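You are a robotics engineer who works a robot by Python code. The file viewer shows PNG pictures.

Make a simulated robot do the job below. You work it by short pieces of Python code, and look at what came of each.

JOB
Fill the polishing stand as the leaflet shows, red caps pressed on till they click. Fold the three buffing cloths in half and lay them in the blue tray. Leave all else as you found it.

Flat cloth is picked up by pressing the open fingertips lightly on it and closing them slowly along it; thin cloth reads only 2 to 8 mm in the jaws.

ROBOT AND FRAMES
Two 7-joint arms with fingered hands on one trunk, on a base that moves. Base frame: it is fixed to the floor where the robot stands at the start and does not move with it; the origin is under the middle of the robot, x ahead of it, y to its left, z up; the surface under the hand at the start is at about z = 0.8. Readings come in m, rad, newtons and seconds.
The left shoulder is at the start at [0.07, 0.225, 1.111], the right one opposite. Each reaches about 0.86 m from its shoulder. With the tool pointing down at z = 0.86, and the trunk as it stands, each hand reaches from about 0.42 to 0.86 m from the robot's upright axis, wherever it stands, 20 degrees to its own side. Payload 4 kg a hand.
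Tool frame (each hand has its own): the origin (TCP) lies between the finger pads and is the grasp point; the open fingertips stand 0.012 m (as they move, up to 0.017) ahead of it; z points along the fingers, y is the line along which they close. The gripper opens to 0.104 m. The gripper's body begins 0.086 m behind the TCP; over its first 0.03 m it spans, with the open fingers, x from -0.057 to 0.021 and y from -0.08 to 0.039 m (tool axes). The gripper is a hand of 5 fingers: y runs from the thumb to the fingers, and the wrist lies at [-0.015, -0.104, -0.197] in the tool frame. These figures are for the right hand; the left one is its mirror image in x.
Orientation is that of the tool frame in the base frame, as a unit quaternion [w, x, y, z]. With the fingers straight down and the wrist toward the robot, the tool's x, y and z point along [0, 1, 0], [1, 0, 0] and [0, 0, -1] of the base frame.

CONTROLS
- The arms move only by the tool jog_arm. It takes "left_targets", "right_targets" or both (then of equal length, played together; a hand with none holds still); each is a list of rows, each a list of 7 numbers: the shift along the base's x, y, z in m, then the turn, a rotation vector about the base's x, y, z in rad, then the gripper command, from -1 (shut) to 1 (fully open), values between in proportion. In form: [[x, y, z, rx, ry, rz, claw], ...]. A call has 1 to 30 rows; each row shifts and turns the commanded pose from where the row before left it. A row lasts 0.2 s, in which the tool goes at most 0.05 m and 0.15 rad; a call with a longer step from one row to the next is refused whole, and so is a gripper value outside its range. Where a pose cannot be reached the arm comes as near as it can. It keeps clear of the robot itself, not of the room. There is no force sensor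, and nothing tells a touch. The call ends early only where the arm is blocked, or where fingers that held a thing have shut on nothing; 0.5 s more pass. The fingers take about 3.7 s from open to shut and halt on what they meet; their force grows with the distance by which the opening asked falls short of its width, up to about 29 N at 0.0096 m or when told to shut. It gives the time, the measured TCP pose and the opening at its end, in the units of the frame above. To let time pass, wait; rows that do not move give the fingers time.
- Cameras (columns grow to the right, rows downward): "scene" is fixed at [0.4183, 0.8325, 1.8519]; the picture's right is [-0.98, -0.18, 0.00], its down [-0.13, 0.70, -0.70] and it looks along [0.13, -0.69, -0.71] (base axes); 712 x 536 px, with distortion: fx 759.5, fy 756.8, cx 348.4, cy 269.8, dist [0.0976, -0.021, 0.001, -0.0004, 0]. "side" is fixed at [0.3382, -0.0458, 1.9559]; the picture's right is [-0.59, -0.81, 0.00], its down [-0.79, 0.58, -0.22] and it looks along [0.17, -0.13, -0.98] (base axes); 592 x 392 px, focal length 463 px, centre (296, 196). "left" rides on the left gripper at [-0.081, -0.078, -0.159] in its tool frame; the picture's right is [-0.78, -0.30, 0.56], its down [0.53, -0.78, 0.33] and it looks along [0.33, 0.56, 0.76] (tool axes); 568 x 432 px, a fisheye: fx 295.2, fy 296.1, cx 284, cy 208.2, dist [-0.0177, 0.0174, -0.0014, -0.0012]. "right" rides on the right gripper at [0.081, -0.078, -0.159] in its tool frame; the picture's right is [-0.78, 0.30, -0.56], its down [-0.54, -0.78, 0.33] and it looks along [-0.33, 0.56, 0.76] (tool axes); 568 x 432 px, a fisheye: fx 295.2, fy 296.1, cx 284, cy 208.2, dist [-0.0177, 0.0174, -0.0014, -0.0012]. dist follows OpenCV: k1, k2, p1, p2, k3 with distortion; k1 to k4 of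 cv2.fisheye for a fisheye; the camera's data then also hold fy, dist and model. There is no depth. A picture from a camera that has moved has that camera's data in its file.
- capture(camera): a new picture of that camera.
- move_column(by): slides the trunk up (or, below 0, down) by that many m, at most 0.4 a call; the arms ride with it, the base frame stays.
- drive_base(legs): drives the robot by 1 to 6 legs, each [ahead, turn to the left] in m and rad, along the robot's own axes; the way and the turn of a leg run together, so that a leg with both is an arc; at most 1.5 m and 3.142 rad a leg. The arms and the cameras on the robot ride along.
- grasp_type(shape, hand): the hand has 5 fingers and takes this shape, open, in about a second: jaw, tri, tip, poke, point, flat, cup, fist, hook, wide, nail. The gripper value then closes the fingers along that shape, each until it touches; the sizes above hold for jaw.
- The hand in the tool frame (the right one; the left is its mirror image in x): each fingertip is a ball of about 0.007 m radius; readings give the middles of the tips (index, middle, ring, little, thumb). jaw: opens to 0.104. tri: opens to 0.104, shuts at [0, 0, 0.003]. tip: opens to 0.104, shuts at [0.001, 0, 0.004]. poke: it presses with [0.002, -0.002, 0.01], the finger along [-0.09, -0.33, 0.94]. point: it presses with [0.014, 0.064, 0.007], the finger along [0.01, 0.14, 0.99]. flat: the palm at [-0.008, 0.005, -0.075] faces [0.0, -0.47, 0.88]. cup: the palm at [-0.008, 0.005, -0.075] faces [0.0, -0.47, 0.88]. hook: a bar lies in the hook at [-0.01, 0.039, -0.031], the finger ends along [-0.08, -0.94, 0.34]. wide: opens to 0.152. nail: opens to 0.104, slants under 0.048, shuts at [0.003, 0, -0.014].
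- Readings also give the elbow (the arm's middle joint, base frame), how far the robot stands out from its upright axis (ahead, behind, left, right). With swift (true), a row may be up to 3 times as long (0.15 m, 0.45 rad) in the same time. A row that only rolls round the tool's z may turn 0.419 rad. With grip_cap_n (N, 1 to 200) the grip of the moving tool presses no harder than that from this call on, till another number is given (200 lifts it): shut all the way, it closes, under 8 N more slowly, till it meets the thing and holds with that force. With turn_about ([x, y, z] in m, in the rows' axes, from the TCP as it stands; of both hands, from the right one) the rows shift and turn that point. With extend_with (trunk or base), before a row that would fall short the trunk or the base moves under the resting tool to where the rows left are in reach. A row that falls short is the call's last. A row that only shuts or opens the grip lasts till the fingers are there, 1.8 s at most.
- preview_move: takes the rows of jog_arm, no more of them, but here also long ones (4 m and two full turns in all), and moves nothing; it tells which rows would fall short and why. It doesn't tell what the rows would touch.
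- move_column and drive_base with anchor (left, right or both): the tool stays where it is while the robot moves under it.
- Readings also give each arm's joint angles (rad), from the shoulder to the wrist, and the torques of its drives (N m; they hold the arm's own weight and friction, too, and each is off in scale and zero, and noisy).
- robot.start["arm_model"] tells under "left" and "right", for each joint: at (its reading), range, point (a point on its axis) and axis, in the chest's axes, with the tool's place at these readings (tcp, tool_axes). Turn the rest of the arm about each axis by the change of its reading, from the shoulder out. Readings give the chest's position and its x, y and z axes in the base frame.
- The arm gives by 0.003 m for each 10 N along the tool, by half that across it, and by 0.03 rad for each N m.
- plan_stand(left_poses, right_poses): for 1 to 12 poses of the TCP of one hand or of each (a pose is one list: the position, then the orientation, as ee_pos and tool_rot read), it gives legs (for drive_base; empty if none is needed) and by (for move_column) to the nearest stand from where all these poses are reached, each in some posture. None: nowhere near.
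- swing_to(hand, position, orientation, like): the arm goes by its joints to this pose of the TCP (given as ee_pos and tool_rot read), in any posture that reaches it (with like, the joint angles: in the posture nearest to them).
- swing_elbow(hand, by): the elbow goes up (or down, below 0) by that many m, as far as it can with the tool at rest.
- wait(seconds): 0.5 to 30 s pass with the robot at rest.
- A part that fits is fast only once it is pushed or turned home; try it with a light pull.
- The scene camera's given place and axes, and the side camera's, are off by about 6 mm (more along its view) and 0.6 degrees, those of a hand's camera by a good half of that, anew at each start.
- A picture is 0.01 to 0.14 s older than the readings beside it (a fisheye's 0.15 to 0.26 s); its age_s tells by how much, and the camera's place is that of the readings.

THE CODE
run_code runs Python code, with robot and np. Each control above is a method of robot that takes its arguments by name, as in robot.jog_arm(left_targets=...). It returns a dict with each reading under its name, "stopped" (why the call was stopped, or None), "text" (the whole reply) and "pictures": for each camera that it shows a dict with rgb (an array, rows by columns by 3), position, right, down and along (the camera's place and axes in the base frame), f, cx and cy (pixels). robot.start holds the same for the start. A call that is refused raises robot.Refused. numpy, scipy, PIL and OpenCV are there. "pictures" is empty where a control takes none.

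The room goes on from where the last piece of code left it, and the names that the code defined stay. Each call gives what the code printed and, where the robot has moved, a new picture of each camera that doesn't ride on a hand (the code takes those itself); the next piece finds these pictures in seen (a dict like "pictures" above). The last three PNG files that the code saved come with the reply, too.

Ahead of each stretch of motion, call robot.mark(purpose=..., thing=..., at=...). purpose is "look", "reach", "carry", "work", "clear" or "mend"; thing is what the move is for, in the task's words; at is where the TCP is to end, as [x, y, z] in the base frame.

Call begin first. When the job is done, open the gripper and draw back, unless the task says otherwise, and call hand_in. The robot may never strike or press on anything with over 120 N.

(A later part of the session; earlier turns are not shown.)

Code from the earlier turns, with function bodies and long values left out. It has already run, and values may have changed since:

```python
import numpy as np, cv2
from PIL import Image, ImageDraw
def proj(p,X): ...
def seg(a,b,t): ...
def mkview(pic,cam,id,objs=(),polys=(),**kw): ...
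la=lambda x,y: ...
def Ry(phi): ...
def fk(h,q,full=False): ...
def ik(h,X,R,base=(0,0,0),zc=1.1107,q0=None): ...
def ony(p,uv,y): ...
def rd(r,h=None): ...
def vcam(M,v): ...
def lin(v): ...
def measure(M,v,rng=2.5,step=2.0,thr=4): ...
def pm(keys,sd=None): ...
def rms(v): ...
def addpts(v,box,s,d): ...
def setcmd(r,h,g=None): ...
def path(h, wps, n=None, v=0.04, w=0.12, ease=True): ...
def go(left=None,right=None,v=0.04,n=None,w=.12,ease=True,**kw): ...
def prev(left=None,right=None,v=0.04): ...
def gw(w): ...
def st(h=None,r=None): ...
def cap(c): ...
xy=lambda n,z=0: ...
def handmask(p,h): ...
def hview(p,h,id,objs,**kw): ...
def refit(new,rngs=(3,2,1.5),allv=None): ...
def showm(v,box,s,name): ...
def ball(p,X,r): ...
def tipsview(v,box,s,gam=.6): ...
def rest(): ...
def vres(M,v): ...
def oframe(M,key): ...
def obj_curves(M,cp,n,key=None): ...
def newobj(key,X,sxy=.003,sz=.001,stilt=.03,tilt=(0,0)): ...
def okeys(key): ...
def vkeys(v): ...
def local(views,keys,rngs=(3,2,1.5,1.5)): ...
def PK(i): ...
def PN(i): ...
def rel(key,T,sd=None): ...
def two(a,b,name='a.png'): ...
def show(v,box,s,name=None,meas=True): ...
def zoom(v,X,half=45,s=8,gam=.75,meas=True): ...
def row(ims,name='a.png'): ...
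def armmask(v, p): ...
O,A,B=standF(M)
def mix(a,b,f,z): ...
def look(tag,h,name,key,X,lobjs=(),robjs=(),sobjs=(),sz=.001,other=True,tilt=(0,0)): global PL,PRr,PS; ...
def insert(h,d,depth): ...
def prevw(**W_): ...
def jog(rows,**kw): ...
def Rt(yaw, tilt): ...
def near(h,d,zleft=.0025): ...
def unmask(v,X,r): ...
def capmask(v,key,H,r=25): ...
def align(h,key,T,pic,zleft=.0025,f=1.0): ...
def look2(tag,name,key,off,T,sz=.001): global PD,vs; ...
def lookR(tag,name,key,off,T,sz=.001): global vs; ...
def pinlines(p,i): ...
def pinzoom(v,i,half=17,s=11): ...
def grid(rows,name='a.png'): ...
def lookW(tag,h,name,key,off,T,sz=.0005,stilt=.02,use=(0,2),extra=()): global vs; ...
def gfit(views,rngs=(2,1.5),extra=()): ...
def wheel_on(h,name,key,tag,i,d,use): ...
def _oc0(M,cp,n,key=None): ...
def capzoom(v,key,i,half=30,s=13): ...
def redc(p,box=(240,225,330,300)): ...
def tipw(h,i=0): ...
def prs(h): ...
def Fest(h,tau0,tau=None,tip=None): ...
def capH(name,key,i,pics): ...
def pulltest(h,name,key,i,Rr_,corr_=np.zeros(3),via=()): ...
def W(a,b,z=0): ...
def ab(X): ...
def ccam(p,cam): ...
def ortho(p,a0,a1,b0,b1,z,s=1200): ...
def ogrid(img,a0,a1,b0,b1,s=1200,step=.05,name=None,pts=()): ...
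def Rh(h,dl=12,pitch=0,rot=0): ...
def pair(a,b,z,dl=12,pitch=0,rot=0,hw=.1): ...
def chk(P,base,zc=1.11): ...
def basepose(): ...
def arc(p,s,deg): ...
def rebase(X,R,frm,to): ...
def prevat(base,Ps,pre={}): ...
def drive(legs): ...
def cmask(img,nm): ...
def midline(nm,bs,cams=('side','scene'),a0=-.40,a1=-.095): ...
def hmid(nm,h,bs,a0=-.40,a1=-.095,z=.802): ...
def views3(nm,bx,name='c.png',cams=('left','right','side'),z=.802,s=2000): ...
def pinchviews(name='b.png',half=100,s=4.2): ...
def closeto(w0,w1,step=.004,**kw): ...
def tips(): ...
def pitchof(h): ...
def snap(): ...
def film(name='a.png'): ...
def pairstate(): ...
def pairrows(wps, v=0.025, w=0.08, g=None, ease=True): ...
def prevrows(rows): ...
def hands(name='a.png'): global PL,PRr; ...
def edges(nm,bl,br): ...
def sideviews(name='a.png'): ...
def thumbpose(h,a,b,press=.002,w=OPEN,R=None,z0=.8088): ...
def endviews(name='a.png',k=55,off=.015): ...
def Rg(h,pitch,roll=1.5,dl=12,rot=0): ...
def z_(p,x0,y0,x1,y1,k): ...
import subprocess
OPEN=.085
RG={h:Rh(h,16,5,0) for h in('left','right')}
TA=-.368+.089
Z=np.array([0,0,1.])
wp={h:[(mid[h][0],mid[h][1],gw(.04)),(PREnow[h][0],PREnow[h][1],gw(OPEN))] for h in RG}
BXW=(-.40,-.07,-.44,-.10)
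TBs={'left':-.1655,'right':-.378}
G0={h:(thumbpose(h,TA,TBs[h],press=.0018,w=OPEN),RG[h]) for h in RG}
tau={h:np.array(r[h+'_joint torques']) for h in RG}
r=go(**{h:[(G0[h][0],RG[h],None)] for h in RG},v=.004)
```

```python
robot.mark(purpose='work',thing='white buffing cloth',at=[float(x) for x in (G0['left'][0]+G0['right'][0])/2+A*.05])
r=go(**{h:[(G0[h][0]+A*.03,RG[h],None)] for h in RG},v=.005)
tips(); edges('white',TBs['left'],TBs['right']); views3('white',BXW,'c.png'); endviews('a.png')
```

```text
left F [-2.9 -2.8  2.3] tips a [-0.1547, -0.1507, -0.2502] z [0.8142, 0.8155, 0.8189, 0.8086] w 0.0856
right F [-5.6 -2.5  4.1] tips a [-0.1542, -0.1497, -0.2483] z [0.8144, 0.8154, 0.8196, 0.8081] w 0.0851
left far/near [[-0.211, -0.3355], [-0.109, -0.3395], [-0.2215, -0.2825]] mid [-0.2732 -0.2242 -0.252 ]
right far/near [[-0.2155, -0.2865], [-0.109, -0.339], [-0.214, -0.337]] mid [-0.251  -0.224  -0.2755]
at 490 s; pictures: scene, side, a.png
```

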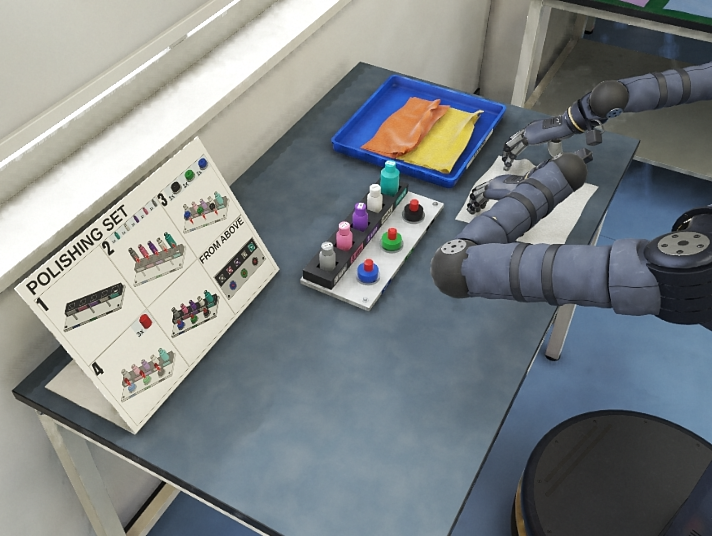

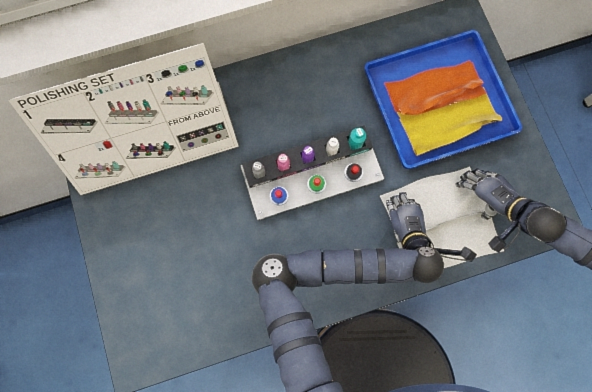

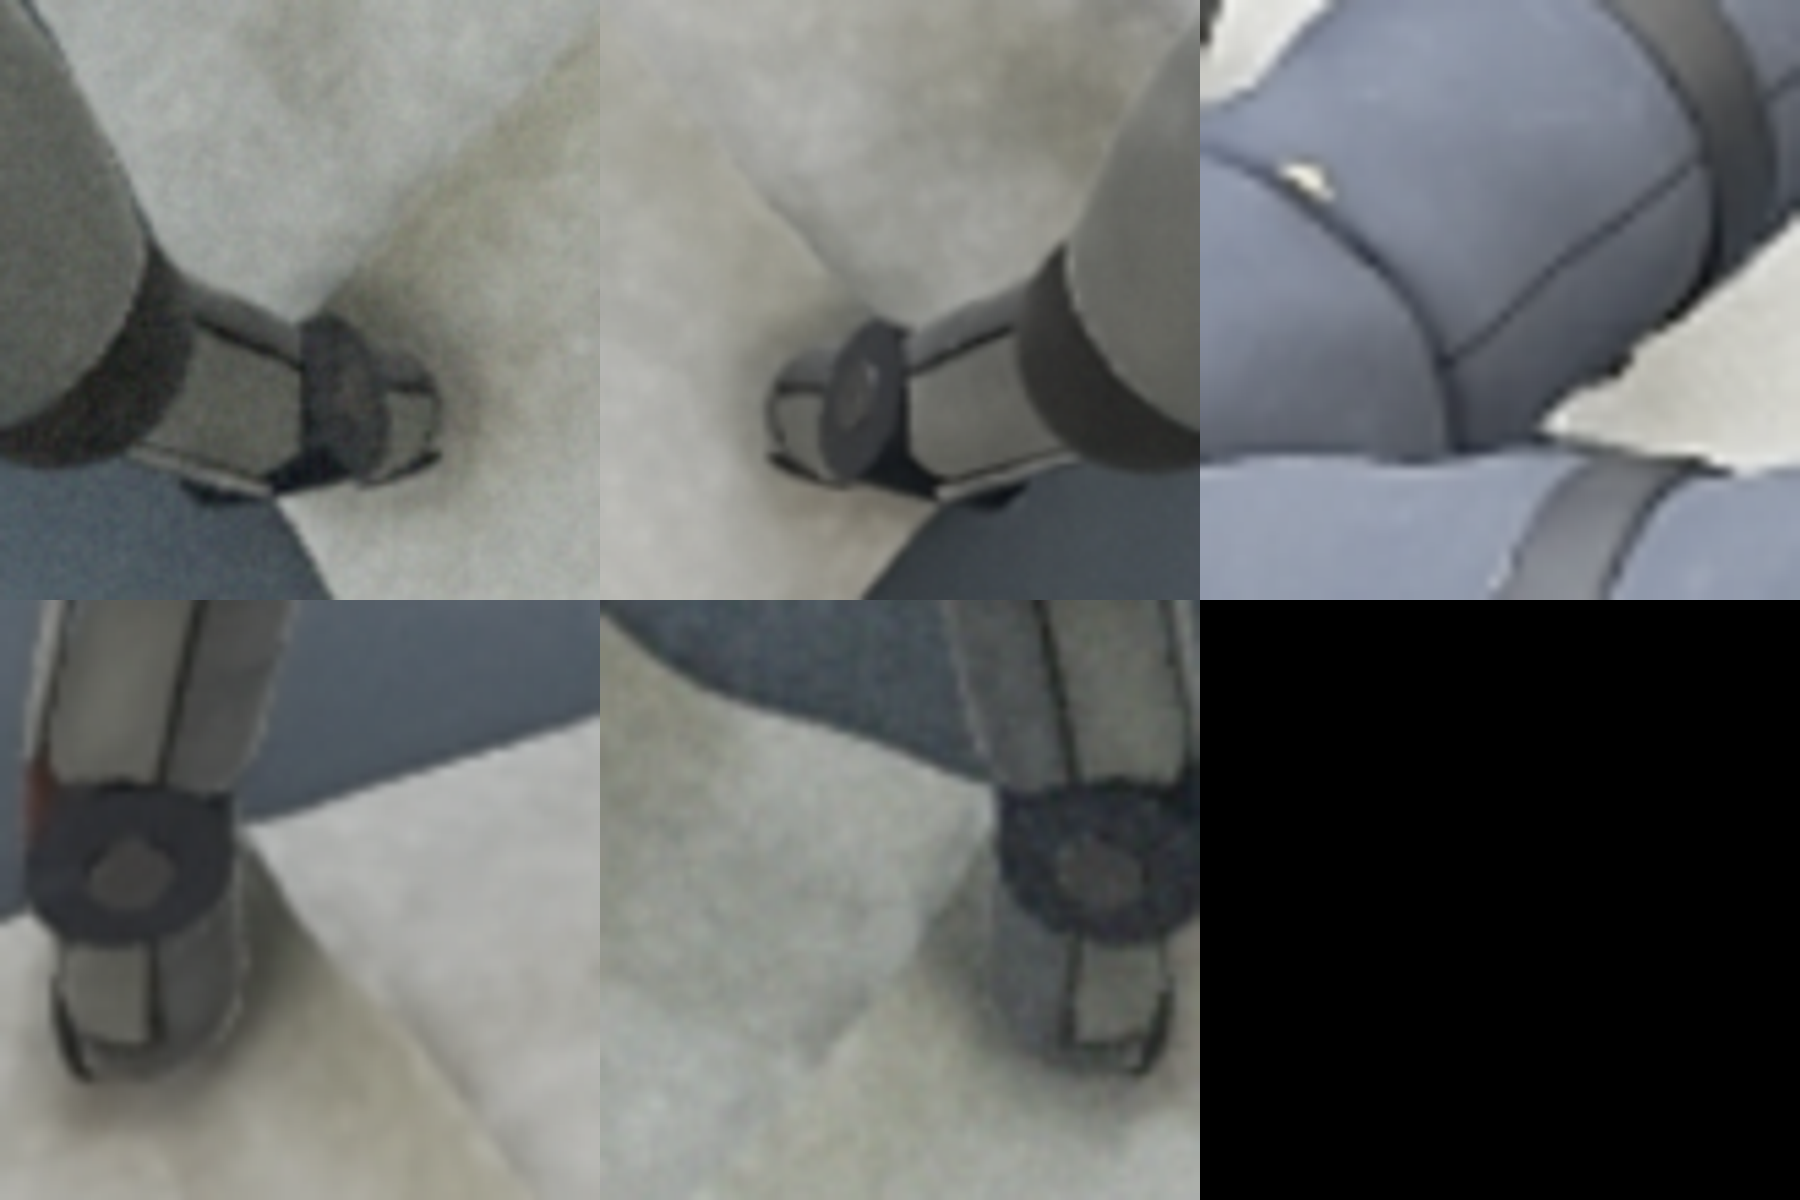

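View /workdir/runs/start0/c.png

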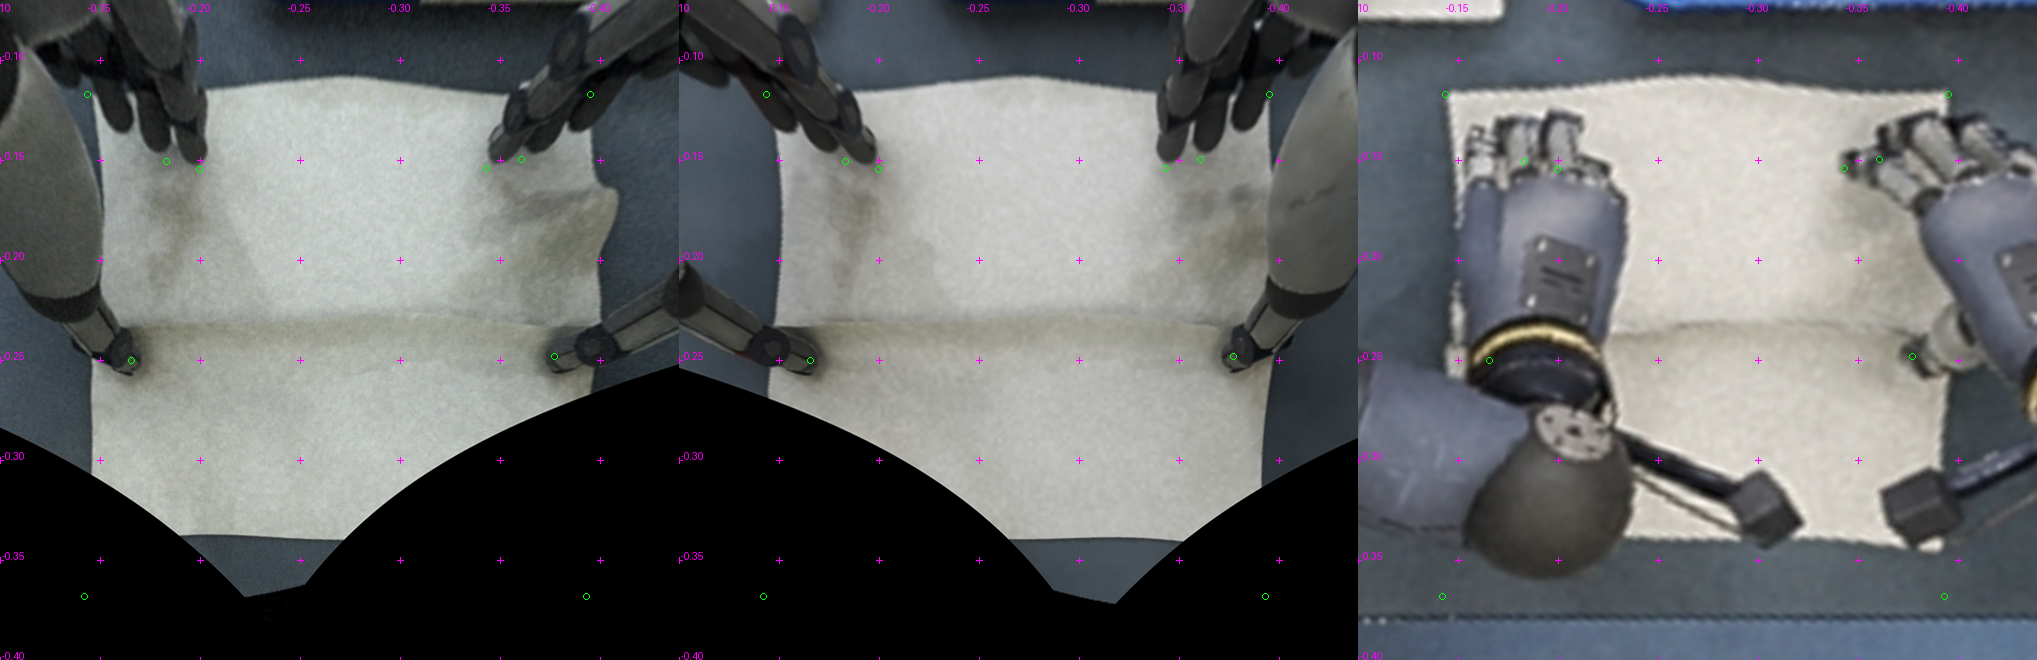

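```python
import cv2
def vplane(c,b,a0=-.29,a1=-.13,z0=.79,z1=.85,s=8000):
    p=ccam(cap(c),c); aa,zz=np.meshgrid(np.arange(a0,a1,1/s),np.arange(z1,z0,-1/s))
    X=W(0,b,0)[None]+aa.reshape(-1,1)*A[None]+zz.reshape(-1,1)*np.array([[0,0,1.]])
    uv=proj(p,X).astype(np.float32).reshape(*aa.shape,2)
    im=cv2.remap(p['rgb'],uv[...,0],uv[...,1],cv2.INTER_CUBIC).astype(float)
    im=Image.fromarray(np.clip((im-70)*1.7,0,255).astype(np.uint8)); d=ImageDraw.Draw(im)
    for a in np.arange(np.ceil(a0*100)/100,a1,.01):
        for z in np.arange(z0+.01,z1,.01):
            x,y=(a-a0)*s,(z1-z)*s; d.line([x-3,y,x+3,y],fill='magenta'); d.line([x,y-3,x,y+3],fill='magenta')
        d.text(((a-a0)*s-12,2),'%.2f'%a,fill='magenta')
    for z in np.arange(z0+.01,z1,.01): d.text((2,(z1-z)*s-5),'%.2f'%z,fill='magenta')
    return im
def sections(bl=-.147,br=-.40,name='a.png',**k):
    a,b=vplane('right',bl,**k),vplane('left',br,**k); im=Image.new('RGB',(a.width,a.height*2+6)); im.paste(a,(0,0)); im.paste(b,(0,a.height+6)); im.save(name)
print(W(0,0,0),A); sections()
```

```text
[ 0.5711 -0.2714  0.    ] [ 0.9498 -0.3129  0.    ]
at 490 s; pictures: a.png
```

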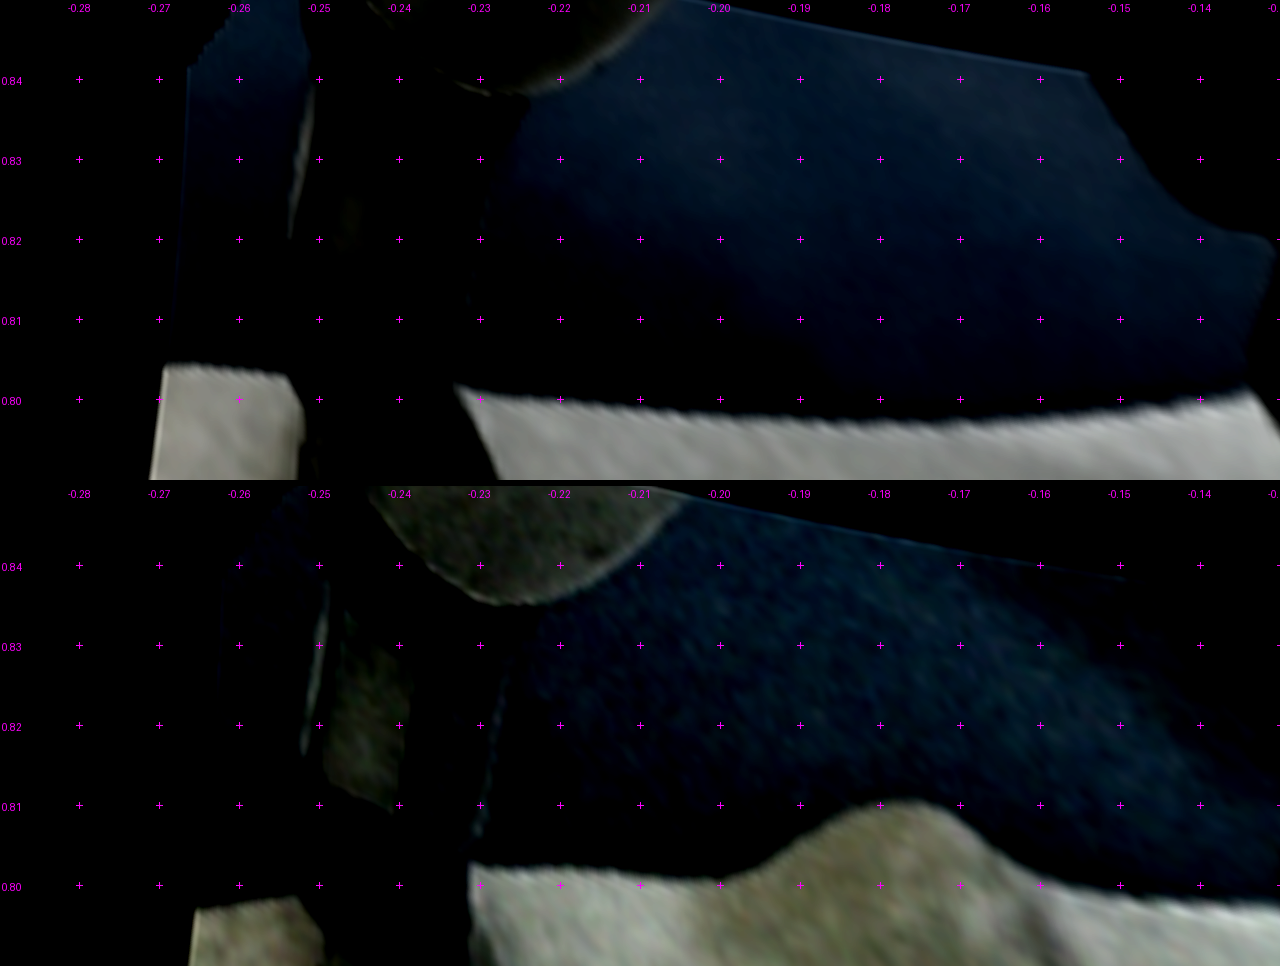

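```python
hands('a.png')
def vplane(c,b,a0=-.29,a1=-.13,z0=.77,z1=.84,s=7000):
    p=ccam(cap(c),c); aa,zz=np.meshgrid(np.arange(a0,a1,1/s),np.arange(z1,z0,-1/s))
    X=W(0,b,0)[None]+aa.reshape(-1,1)*A[None]+zz.reshape(-1,1)*np.array([[0,0,1.]])
    uv=proj(p,X).astype(np.float32).reshape(*aa.shape,2)
    im=cv2.remap(p['rgb'],uv[...,0],uv[...,1],cv2.INTER_CUBIC).astype(float)
    im=Image.fromarray(np.clip(im*1.3,0,255).astype(np.uint8)); d=ImageDraw.Draw(im)
    for a in np.arange(np.ceil(a0*100)/100,a1,.01):
        for z in np.arange(z0+.01,z1,.01):
            x,y=(a-a0)*s,(z1-z)*s; d.line([x-3,y,x+3,y],fill='magenta'); d.line([x,y-3,x,y+3],fill='magenta')
        d.text(((a-a0)*s-12,2),'%.2f'%a,fill='magenta')
    for z in np.arange(z0+.01,z1,.01): d.text((2,(z1-z)*s-5),'%.2f'%z,fill='magenta')
    return im
sections(name='b.png')
Sd=cap('side'); Sc=cap('scene')
row([z_(Sd,370,160,520,290,6),z_(Sc,450,140,610,260,6)],'c.png')
for h in RG: print(h,ab(cap(h)['position']),cap(h)['position'][2])
```

```text
left [-0.312 -0.236] 0.9653
right [-0.3109 -0.3056] 0.9655
at 490 s; pictures: a.png, b.png, c.png
```

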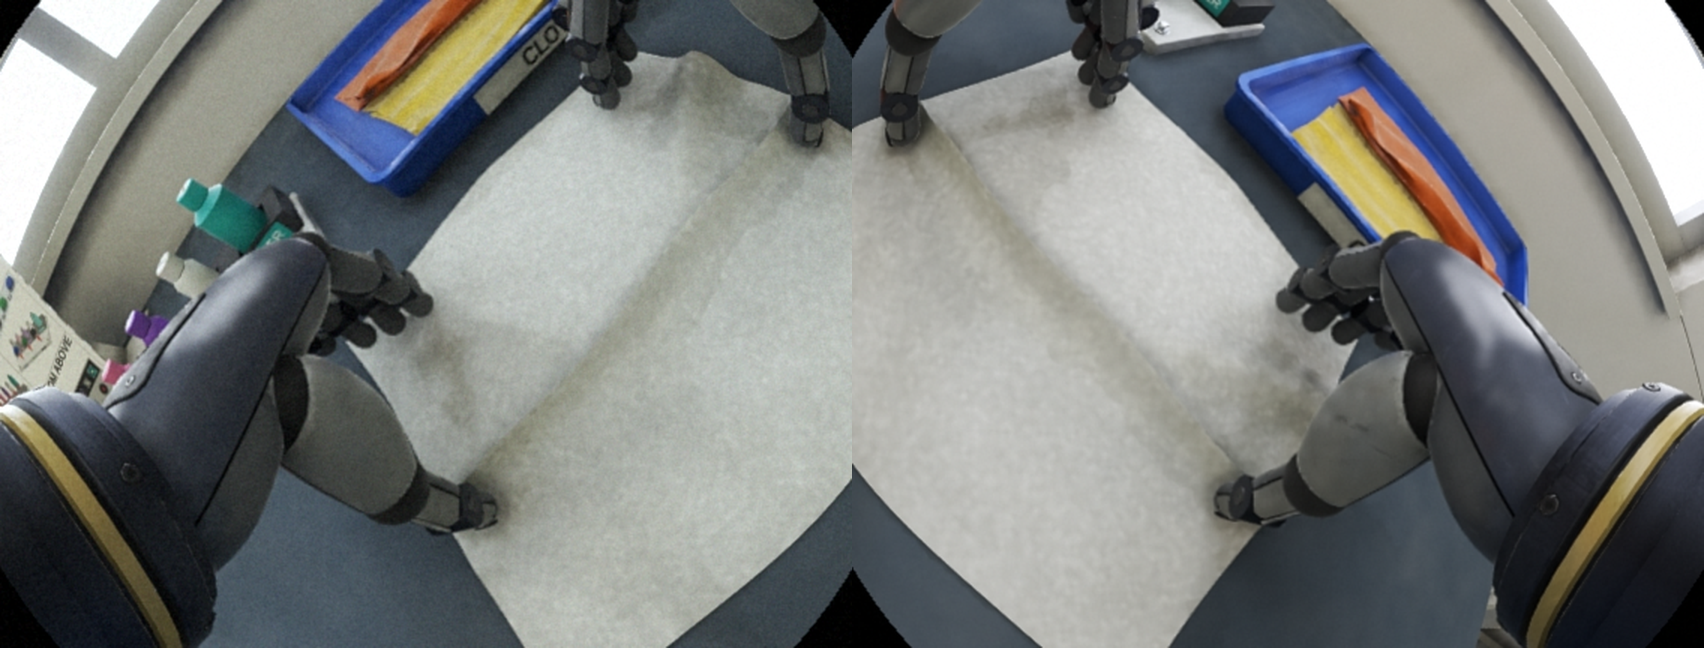

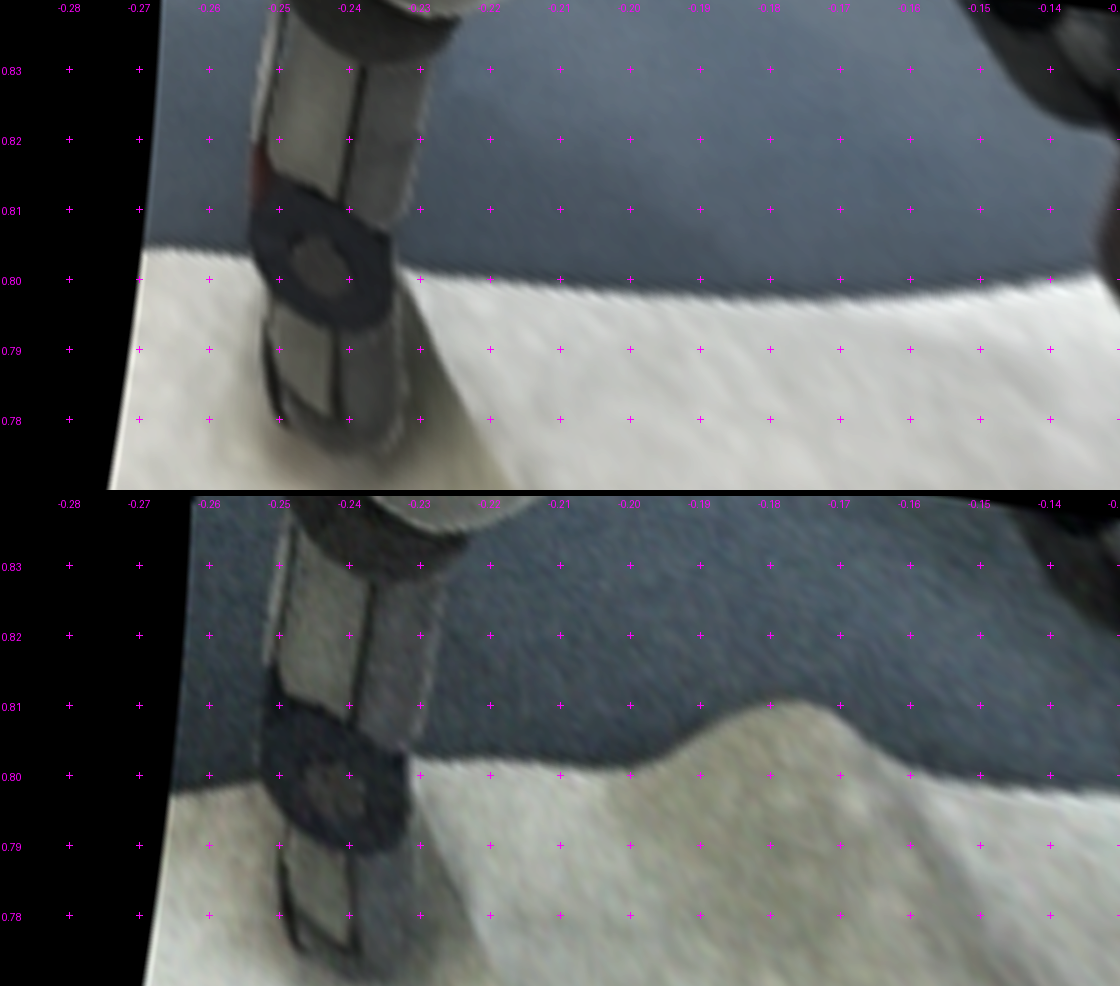

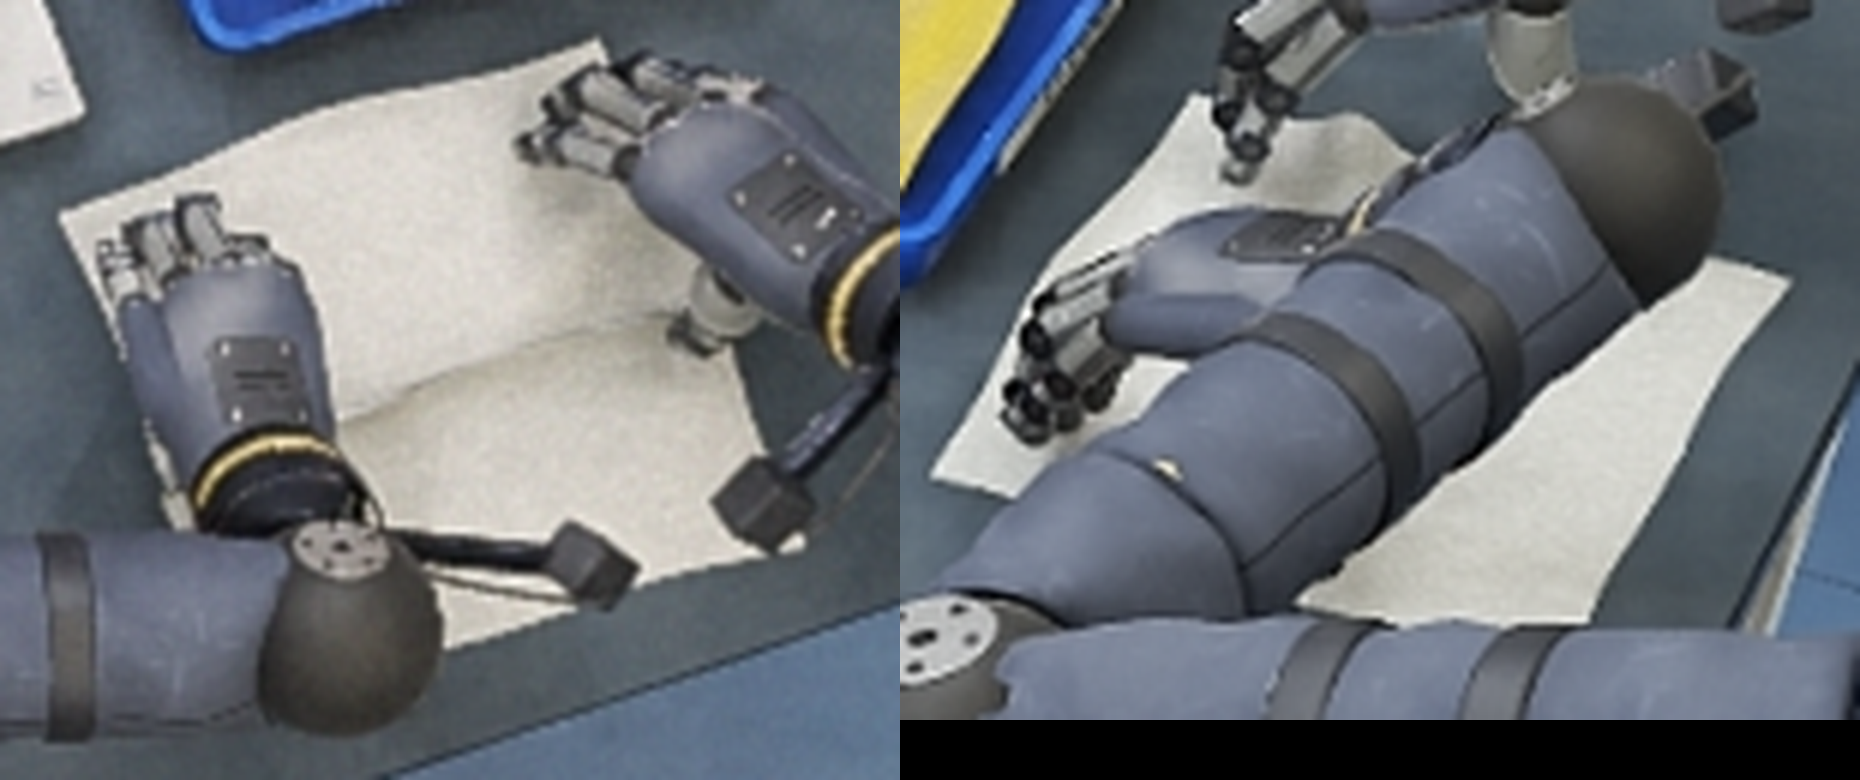

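View /workdir/runs/start0/b.png

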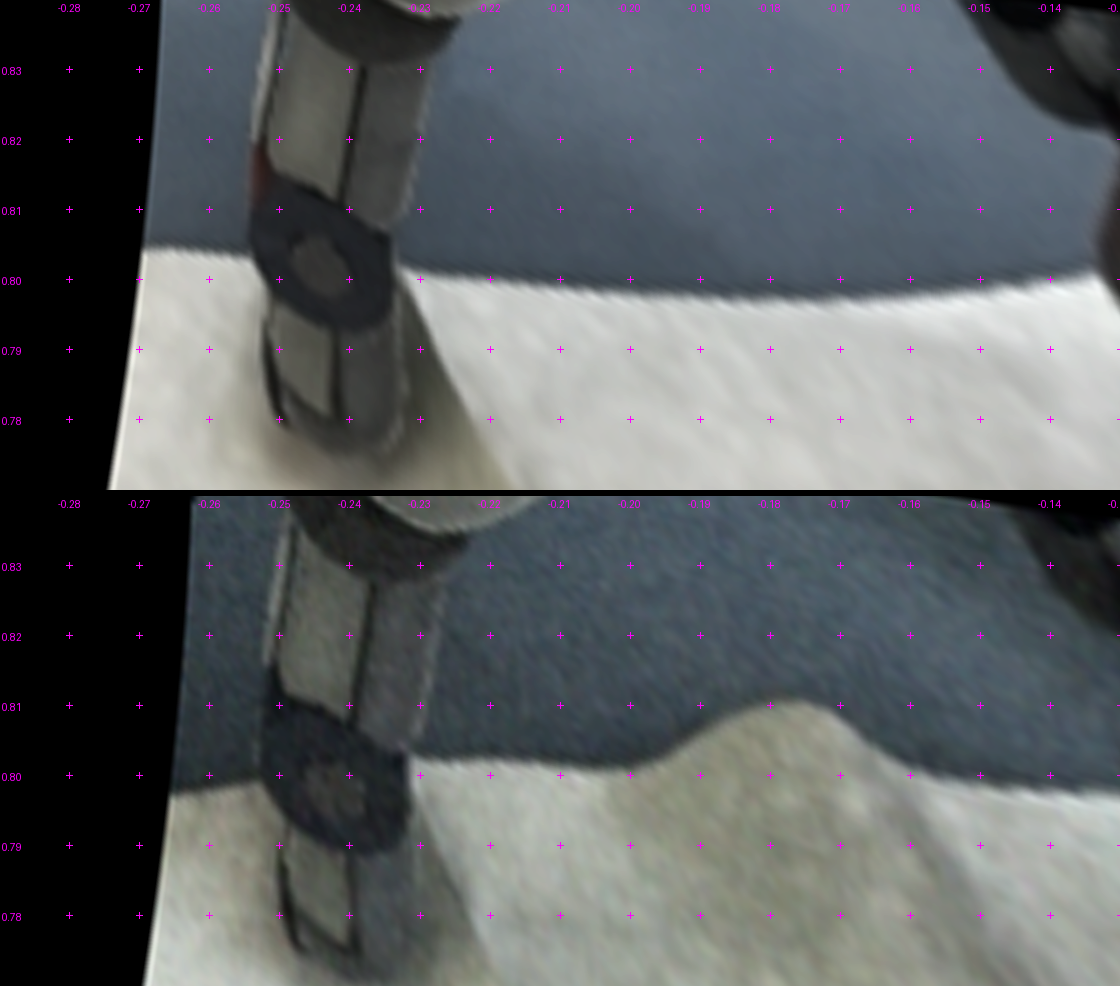

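View /workdir/runs/start0/c.png

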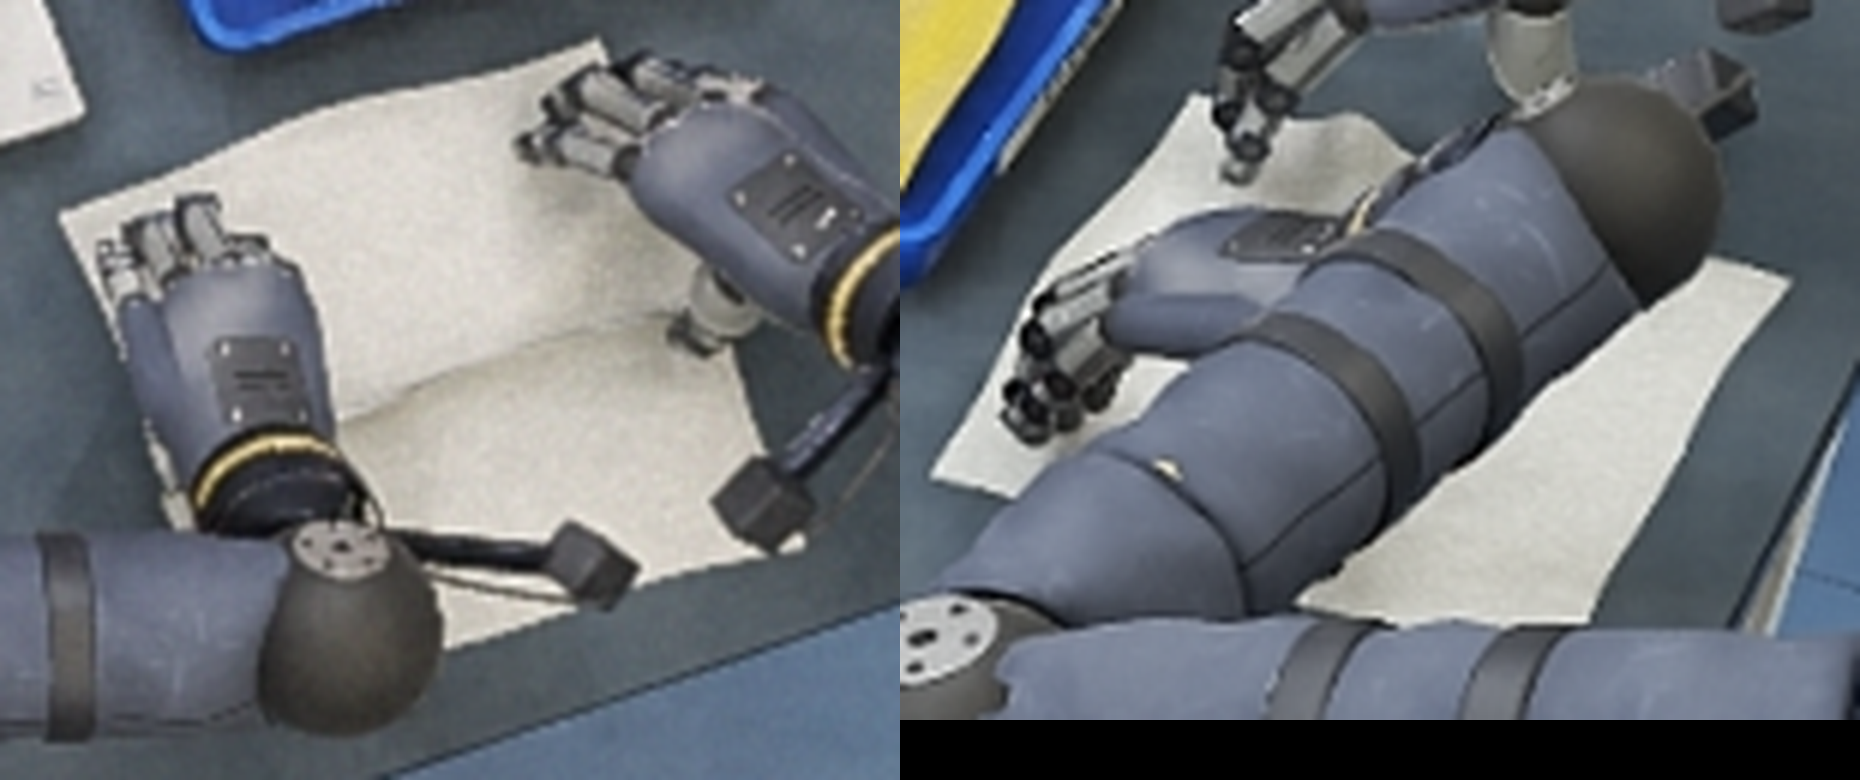

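```python
r=go(**{h:[(G0[h][0]+A*.05,RG[h],None)] for h in RG},v=.005)
tips(); edges('white',TBs['left'],TBs['right']); views3('white',BXW,'c.png'); hands('a.png'); sections(name='b.png',a0=-.27,a1=-.11)
```

```text
left F [-4.9 -0.4  3.5] tips a [-0.1344, -0.1305, -0.2291] z [0.8146, 0.8159, 0.8193, 0.8076] w 0.0856
right F [-6.4 -2.4  3.8] tips a [-0.1345, -0.13, -0.2291] z [0.8141, 0.8151, 0.8193, 0.8076] w 0.0853
left far/near [[-0.2565, -0.3155], [-0.1035, -0.3185], [-0.249, -0.2615]] mid [-0.286  -0.211  -0.2552]
right far/near [[-0.1775, -0.2665], [-0.103, -0.3205], [-0.1675, -0.317]] mid [-0.222  -0.2118 -0.2422]
at 492 s; pictures: scene, side, a.png, b.png
```

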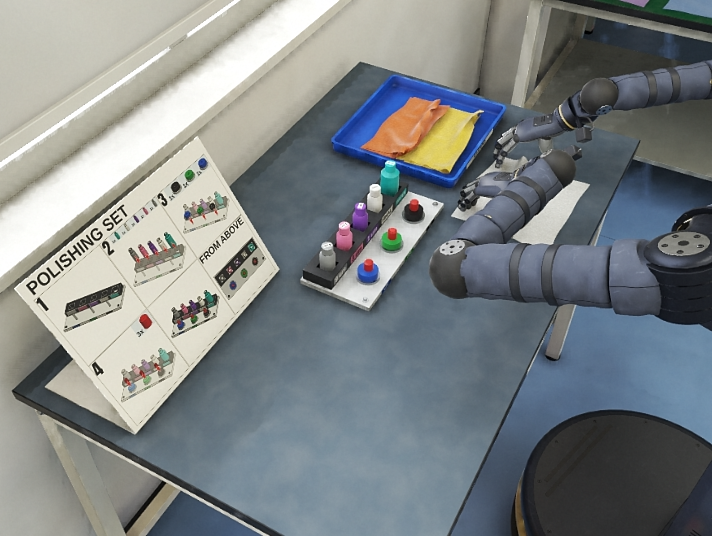

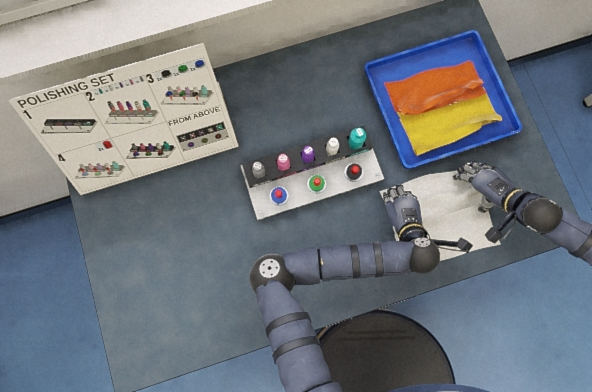

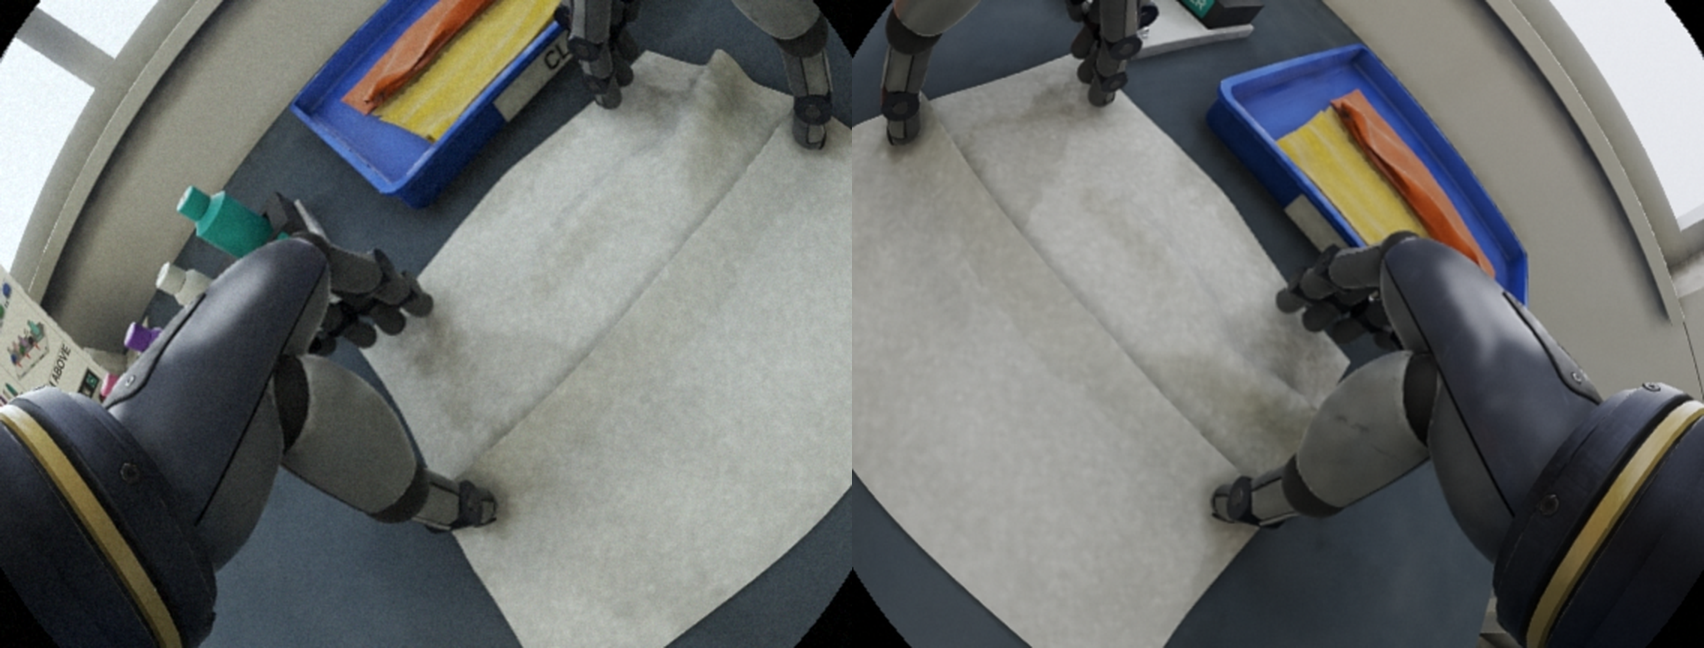

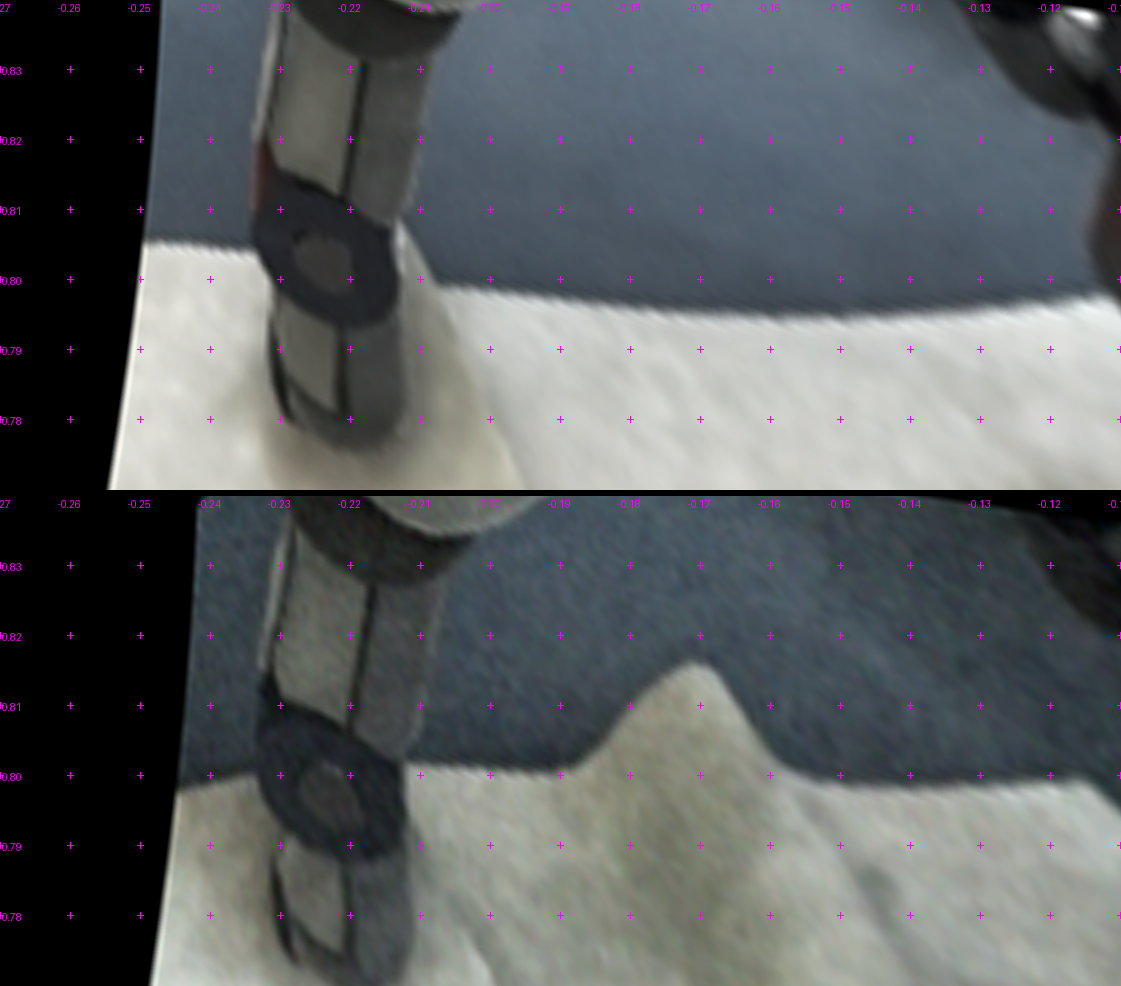

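View /workdir/runs/start0/c.png

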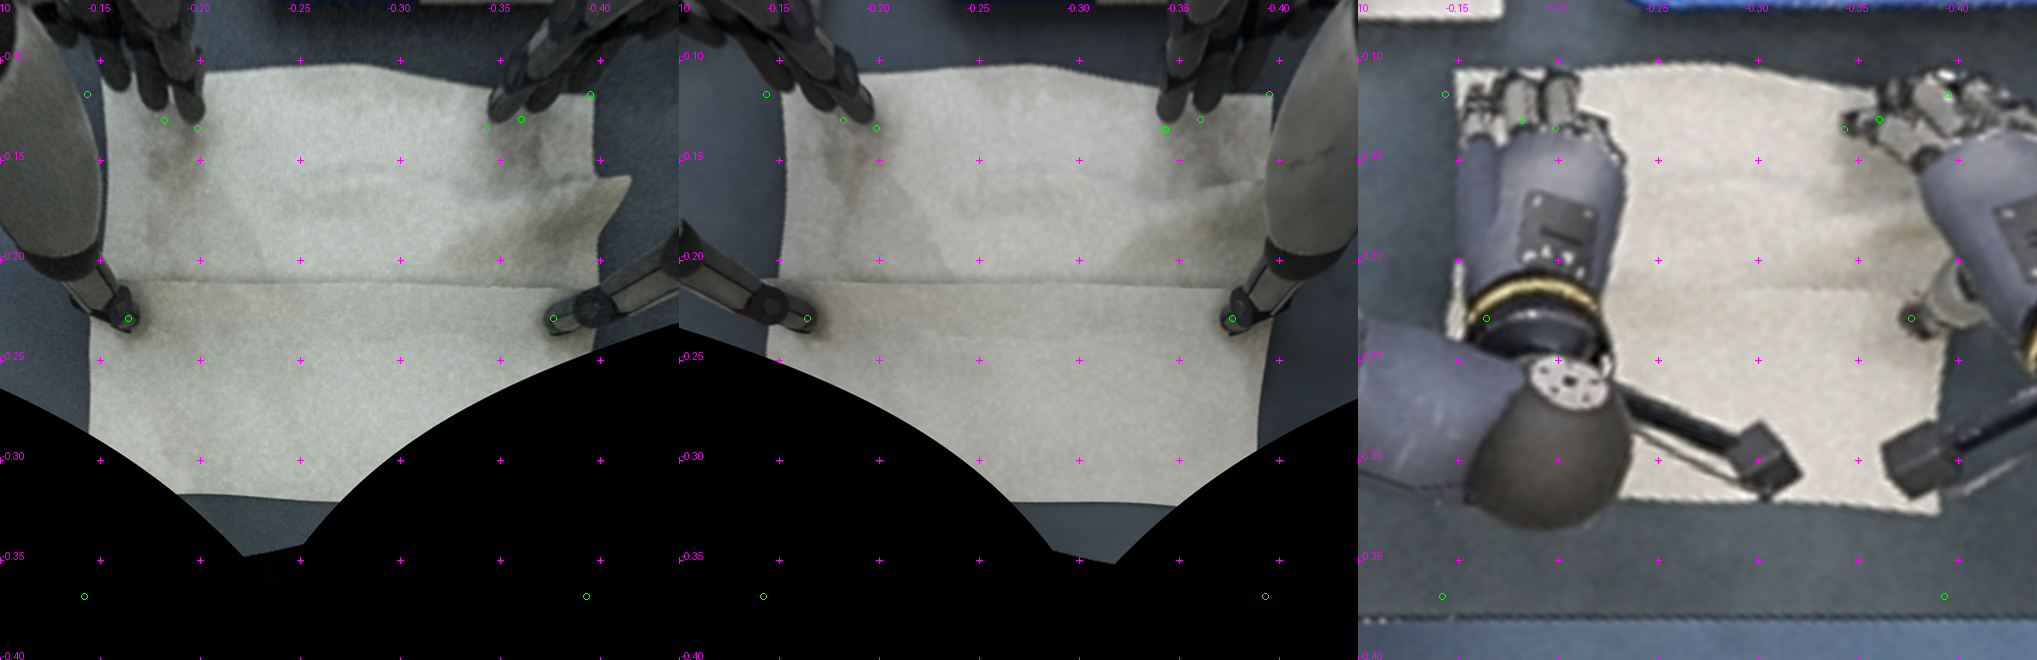

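```python
pinchviews('b.png'); endviews('a.png',k=70)
Sd=cap('side'); Sc=cap('scene')
row([z_(Sd,370,150,520,280,6),z_(Sc,440,130,600,250,6)],'d.png')
```

```text
at 492 s; pictures: b.png, a.png, d.png
```

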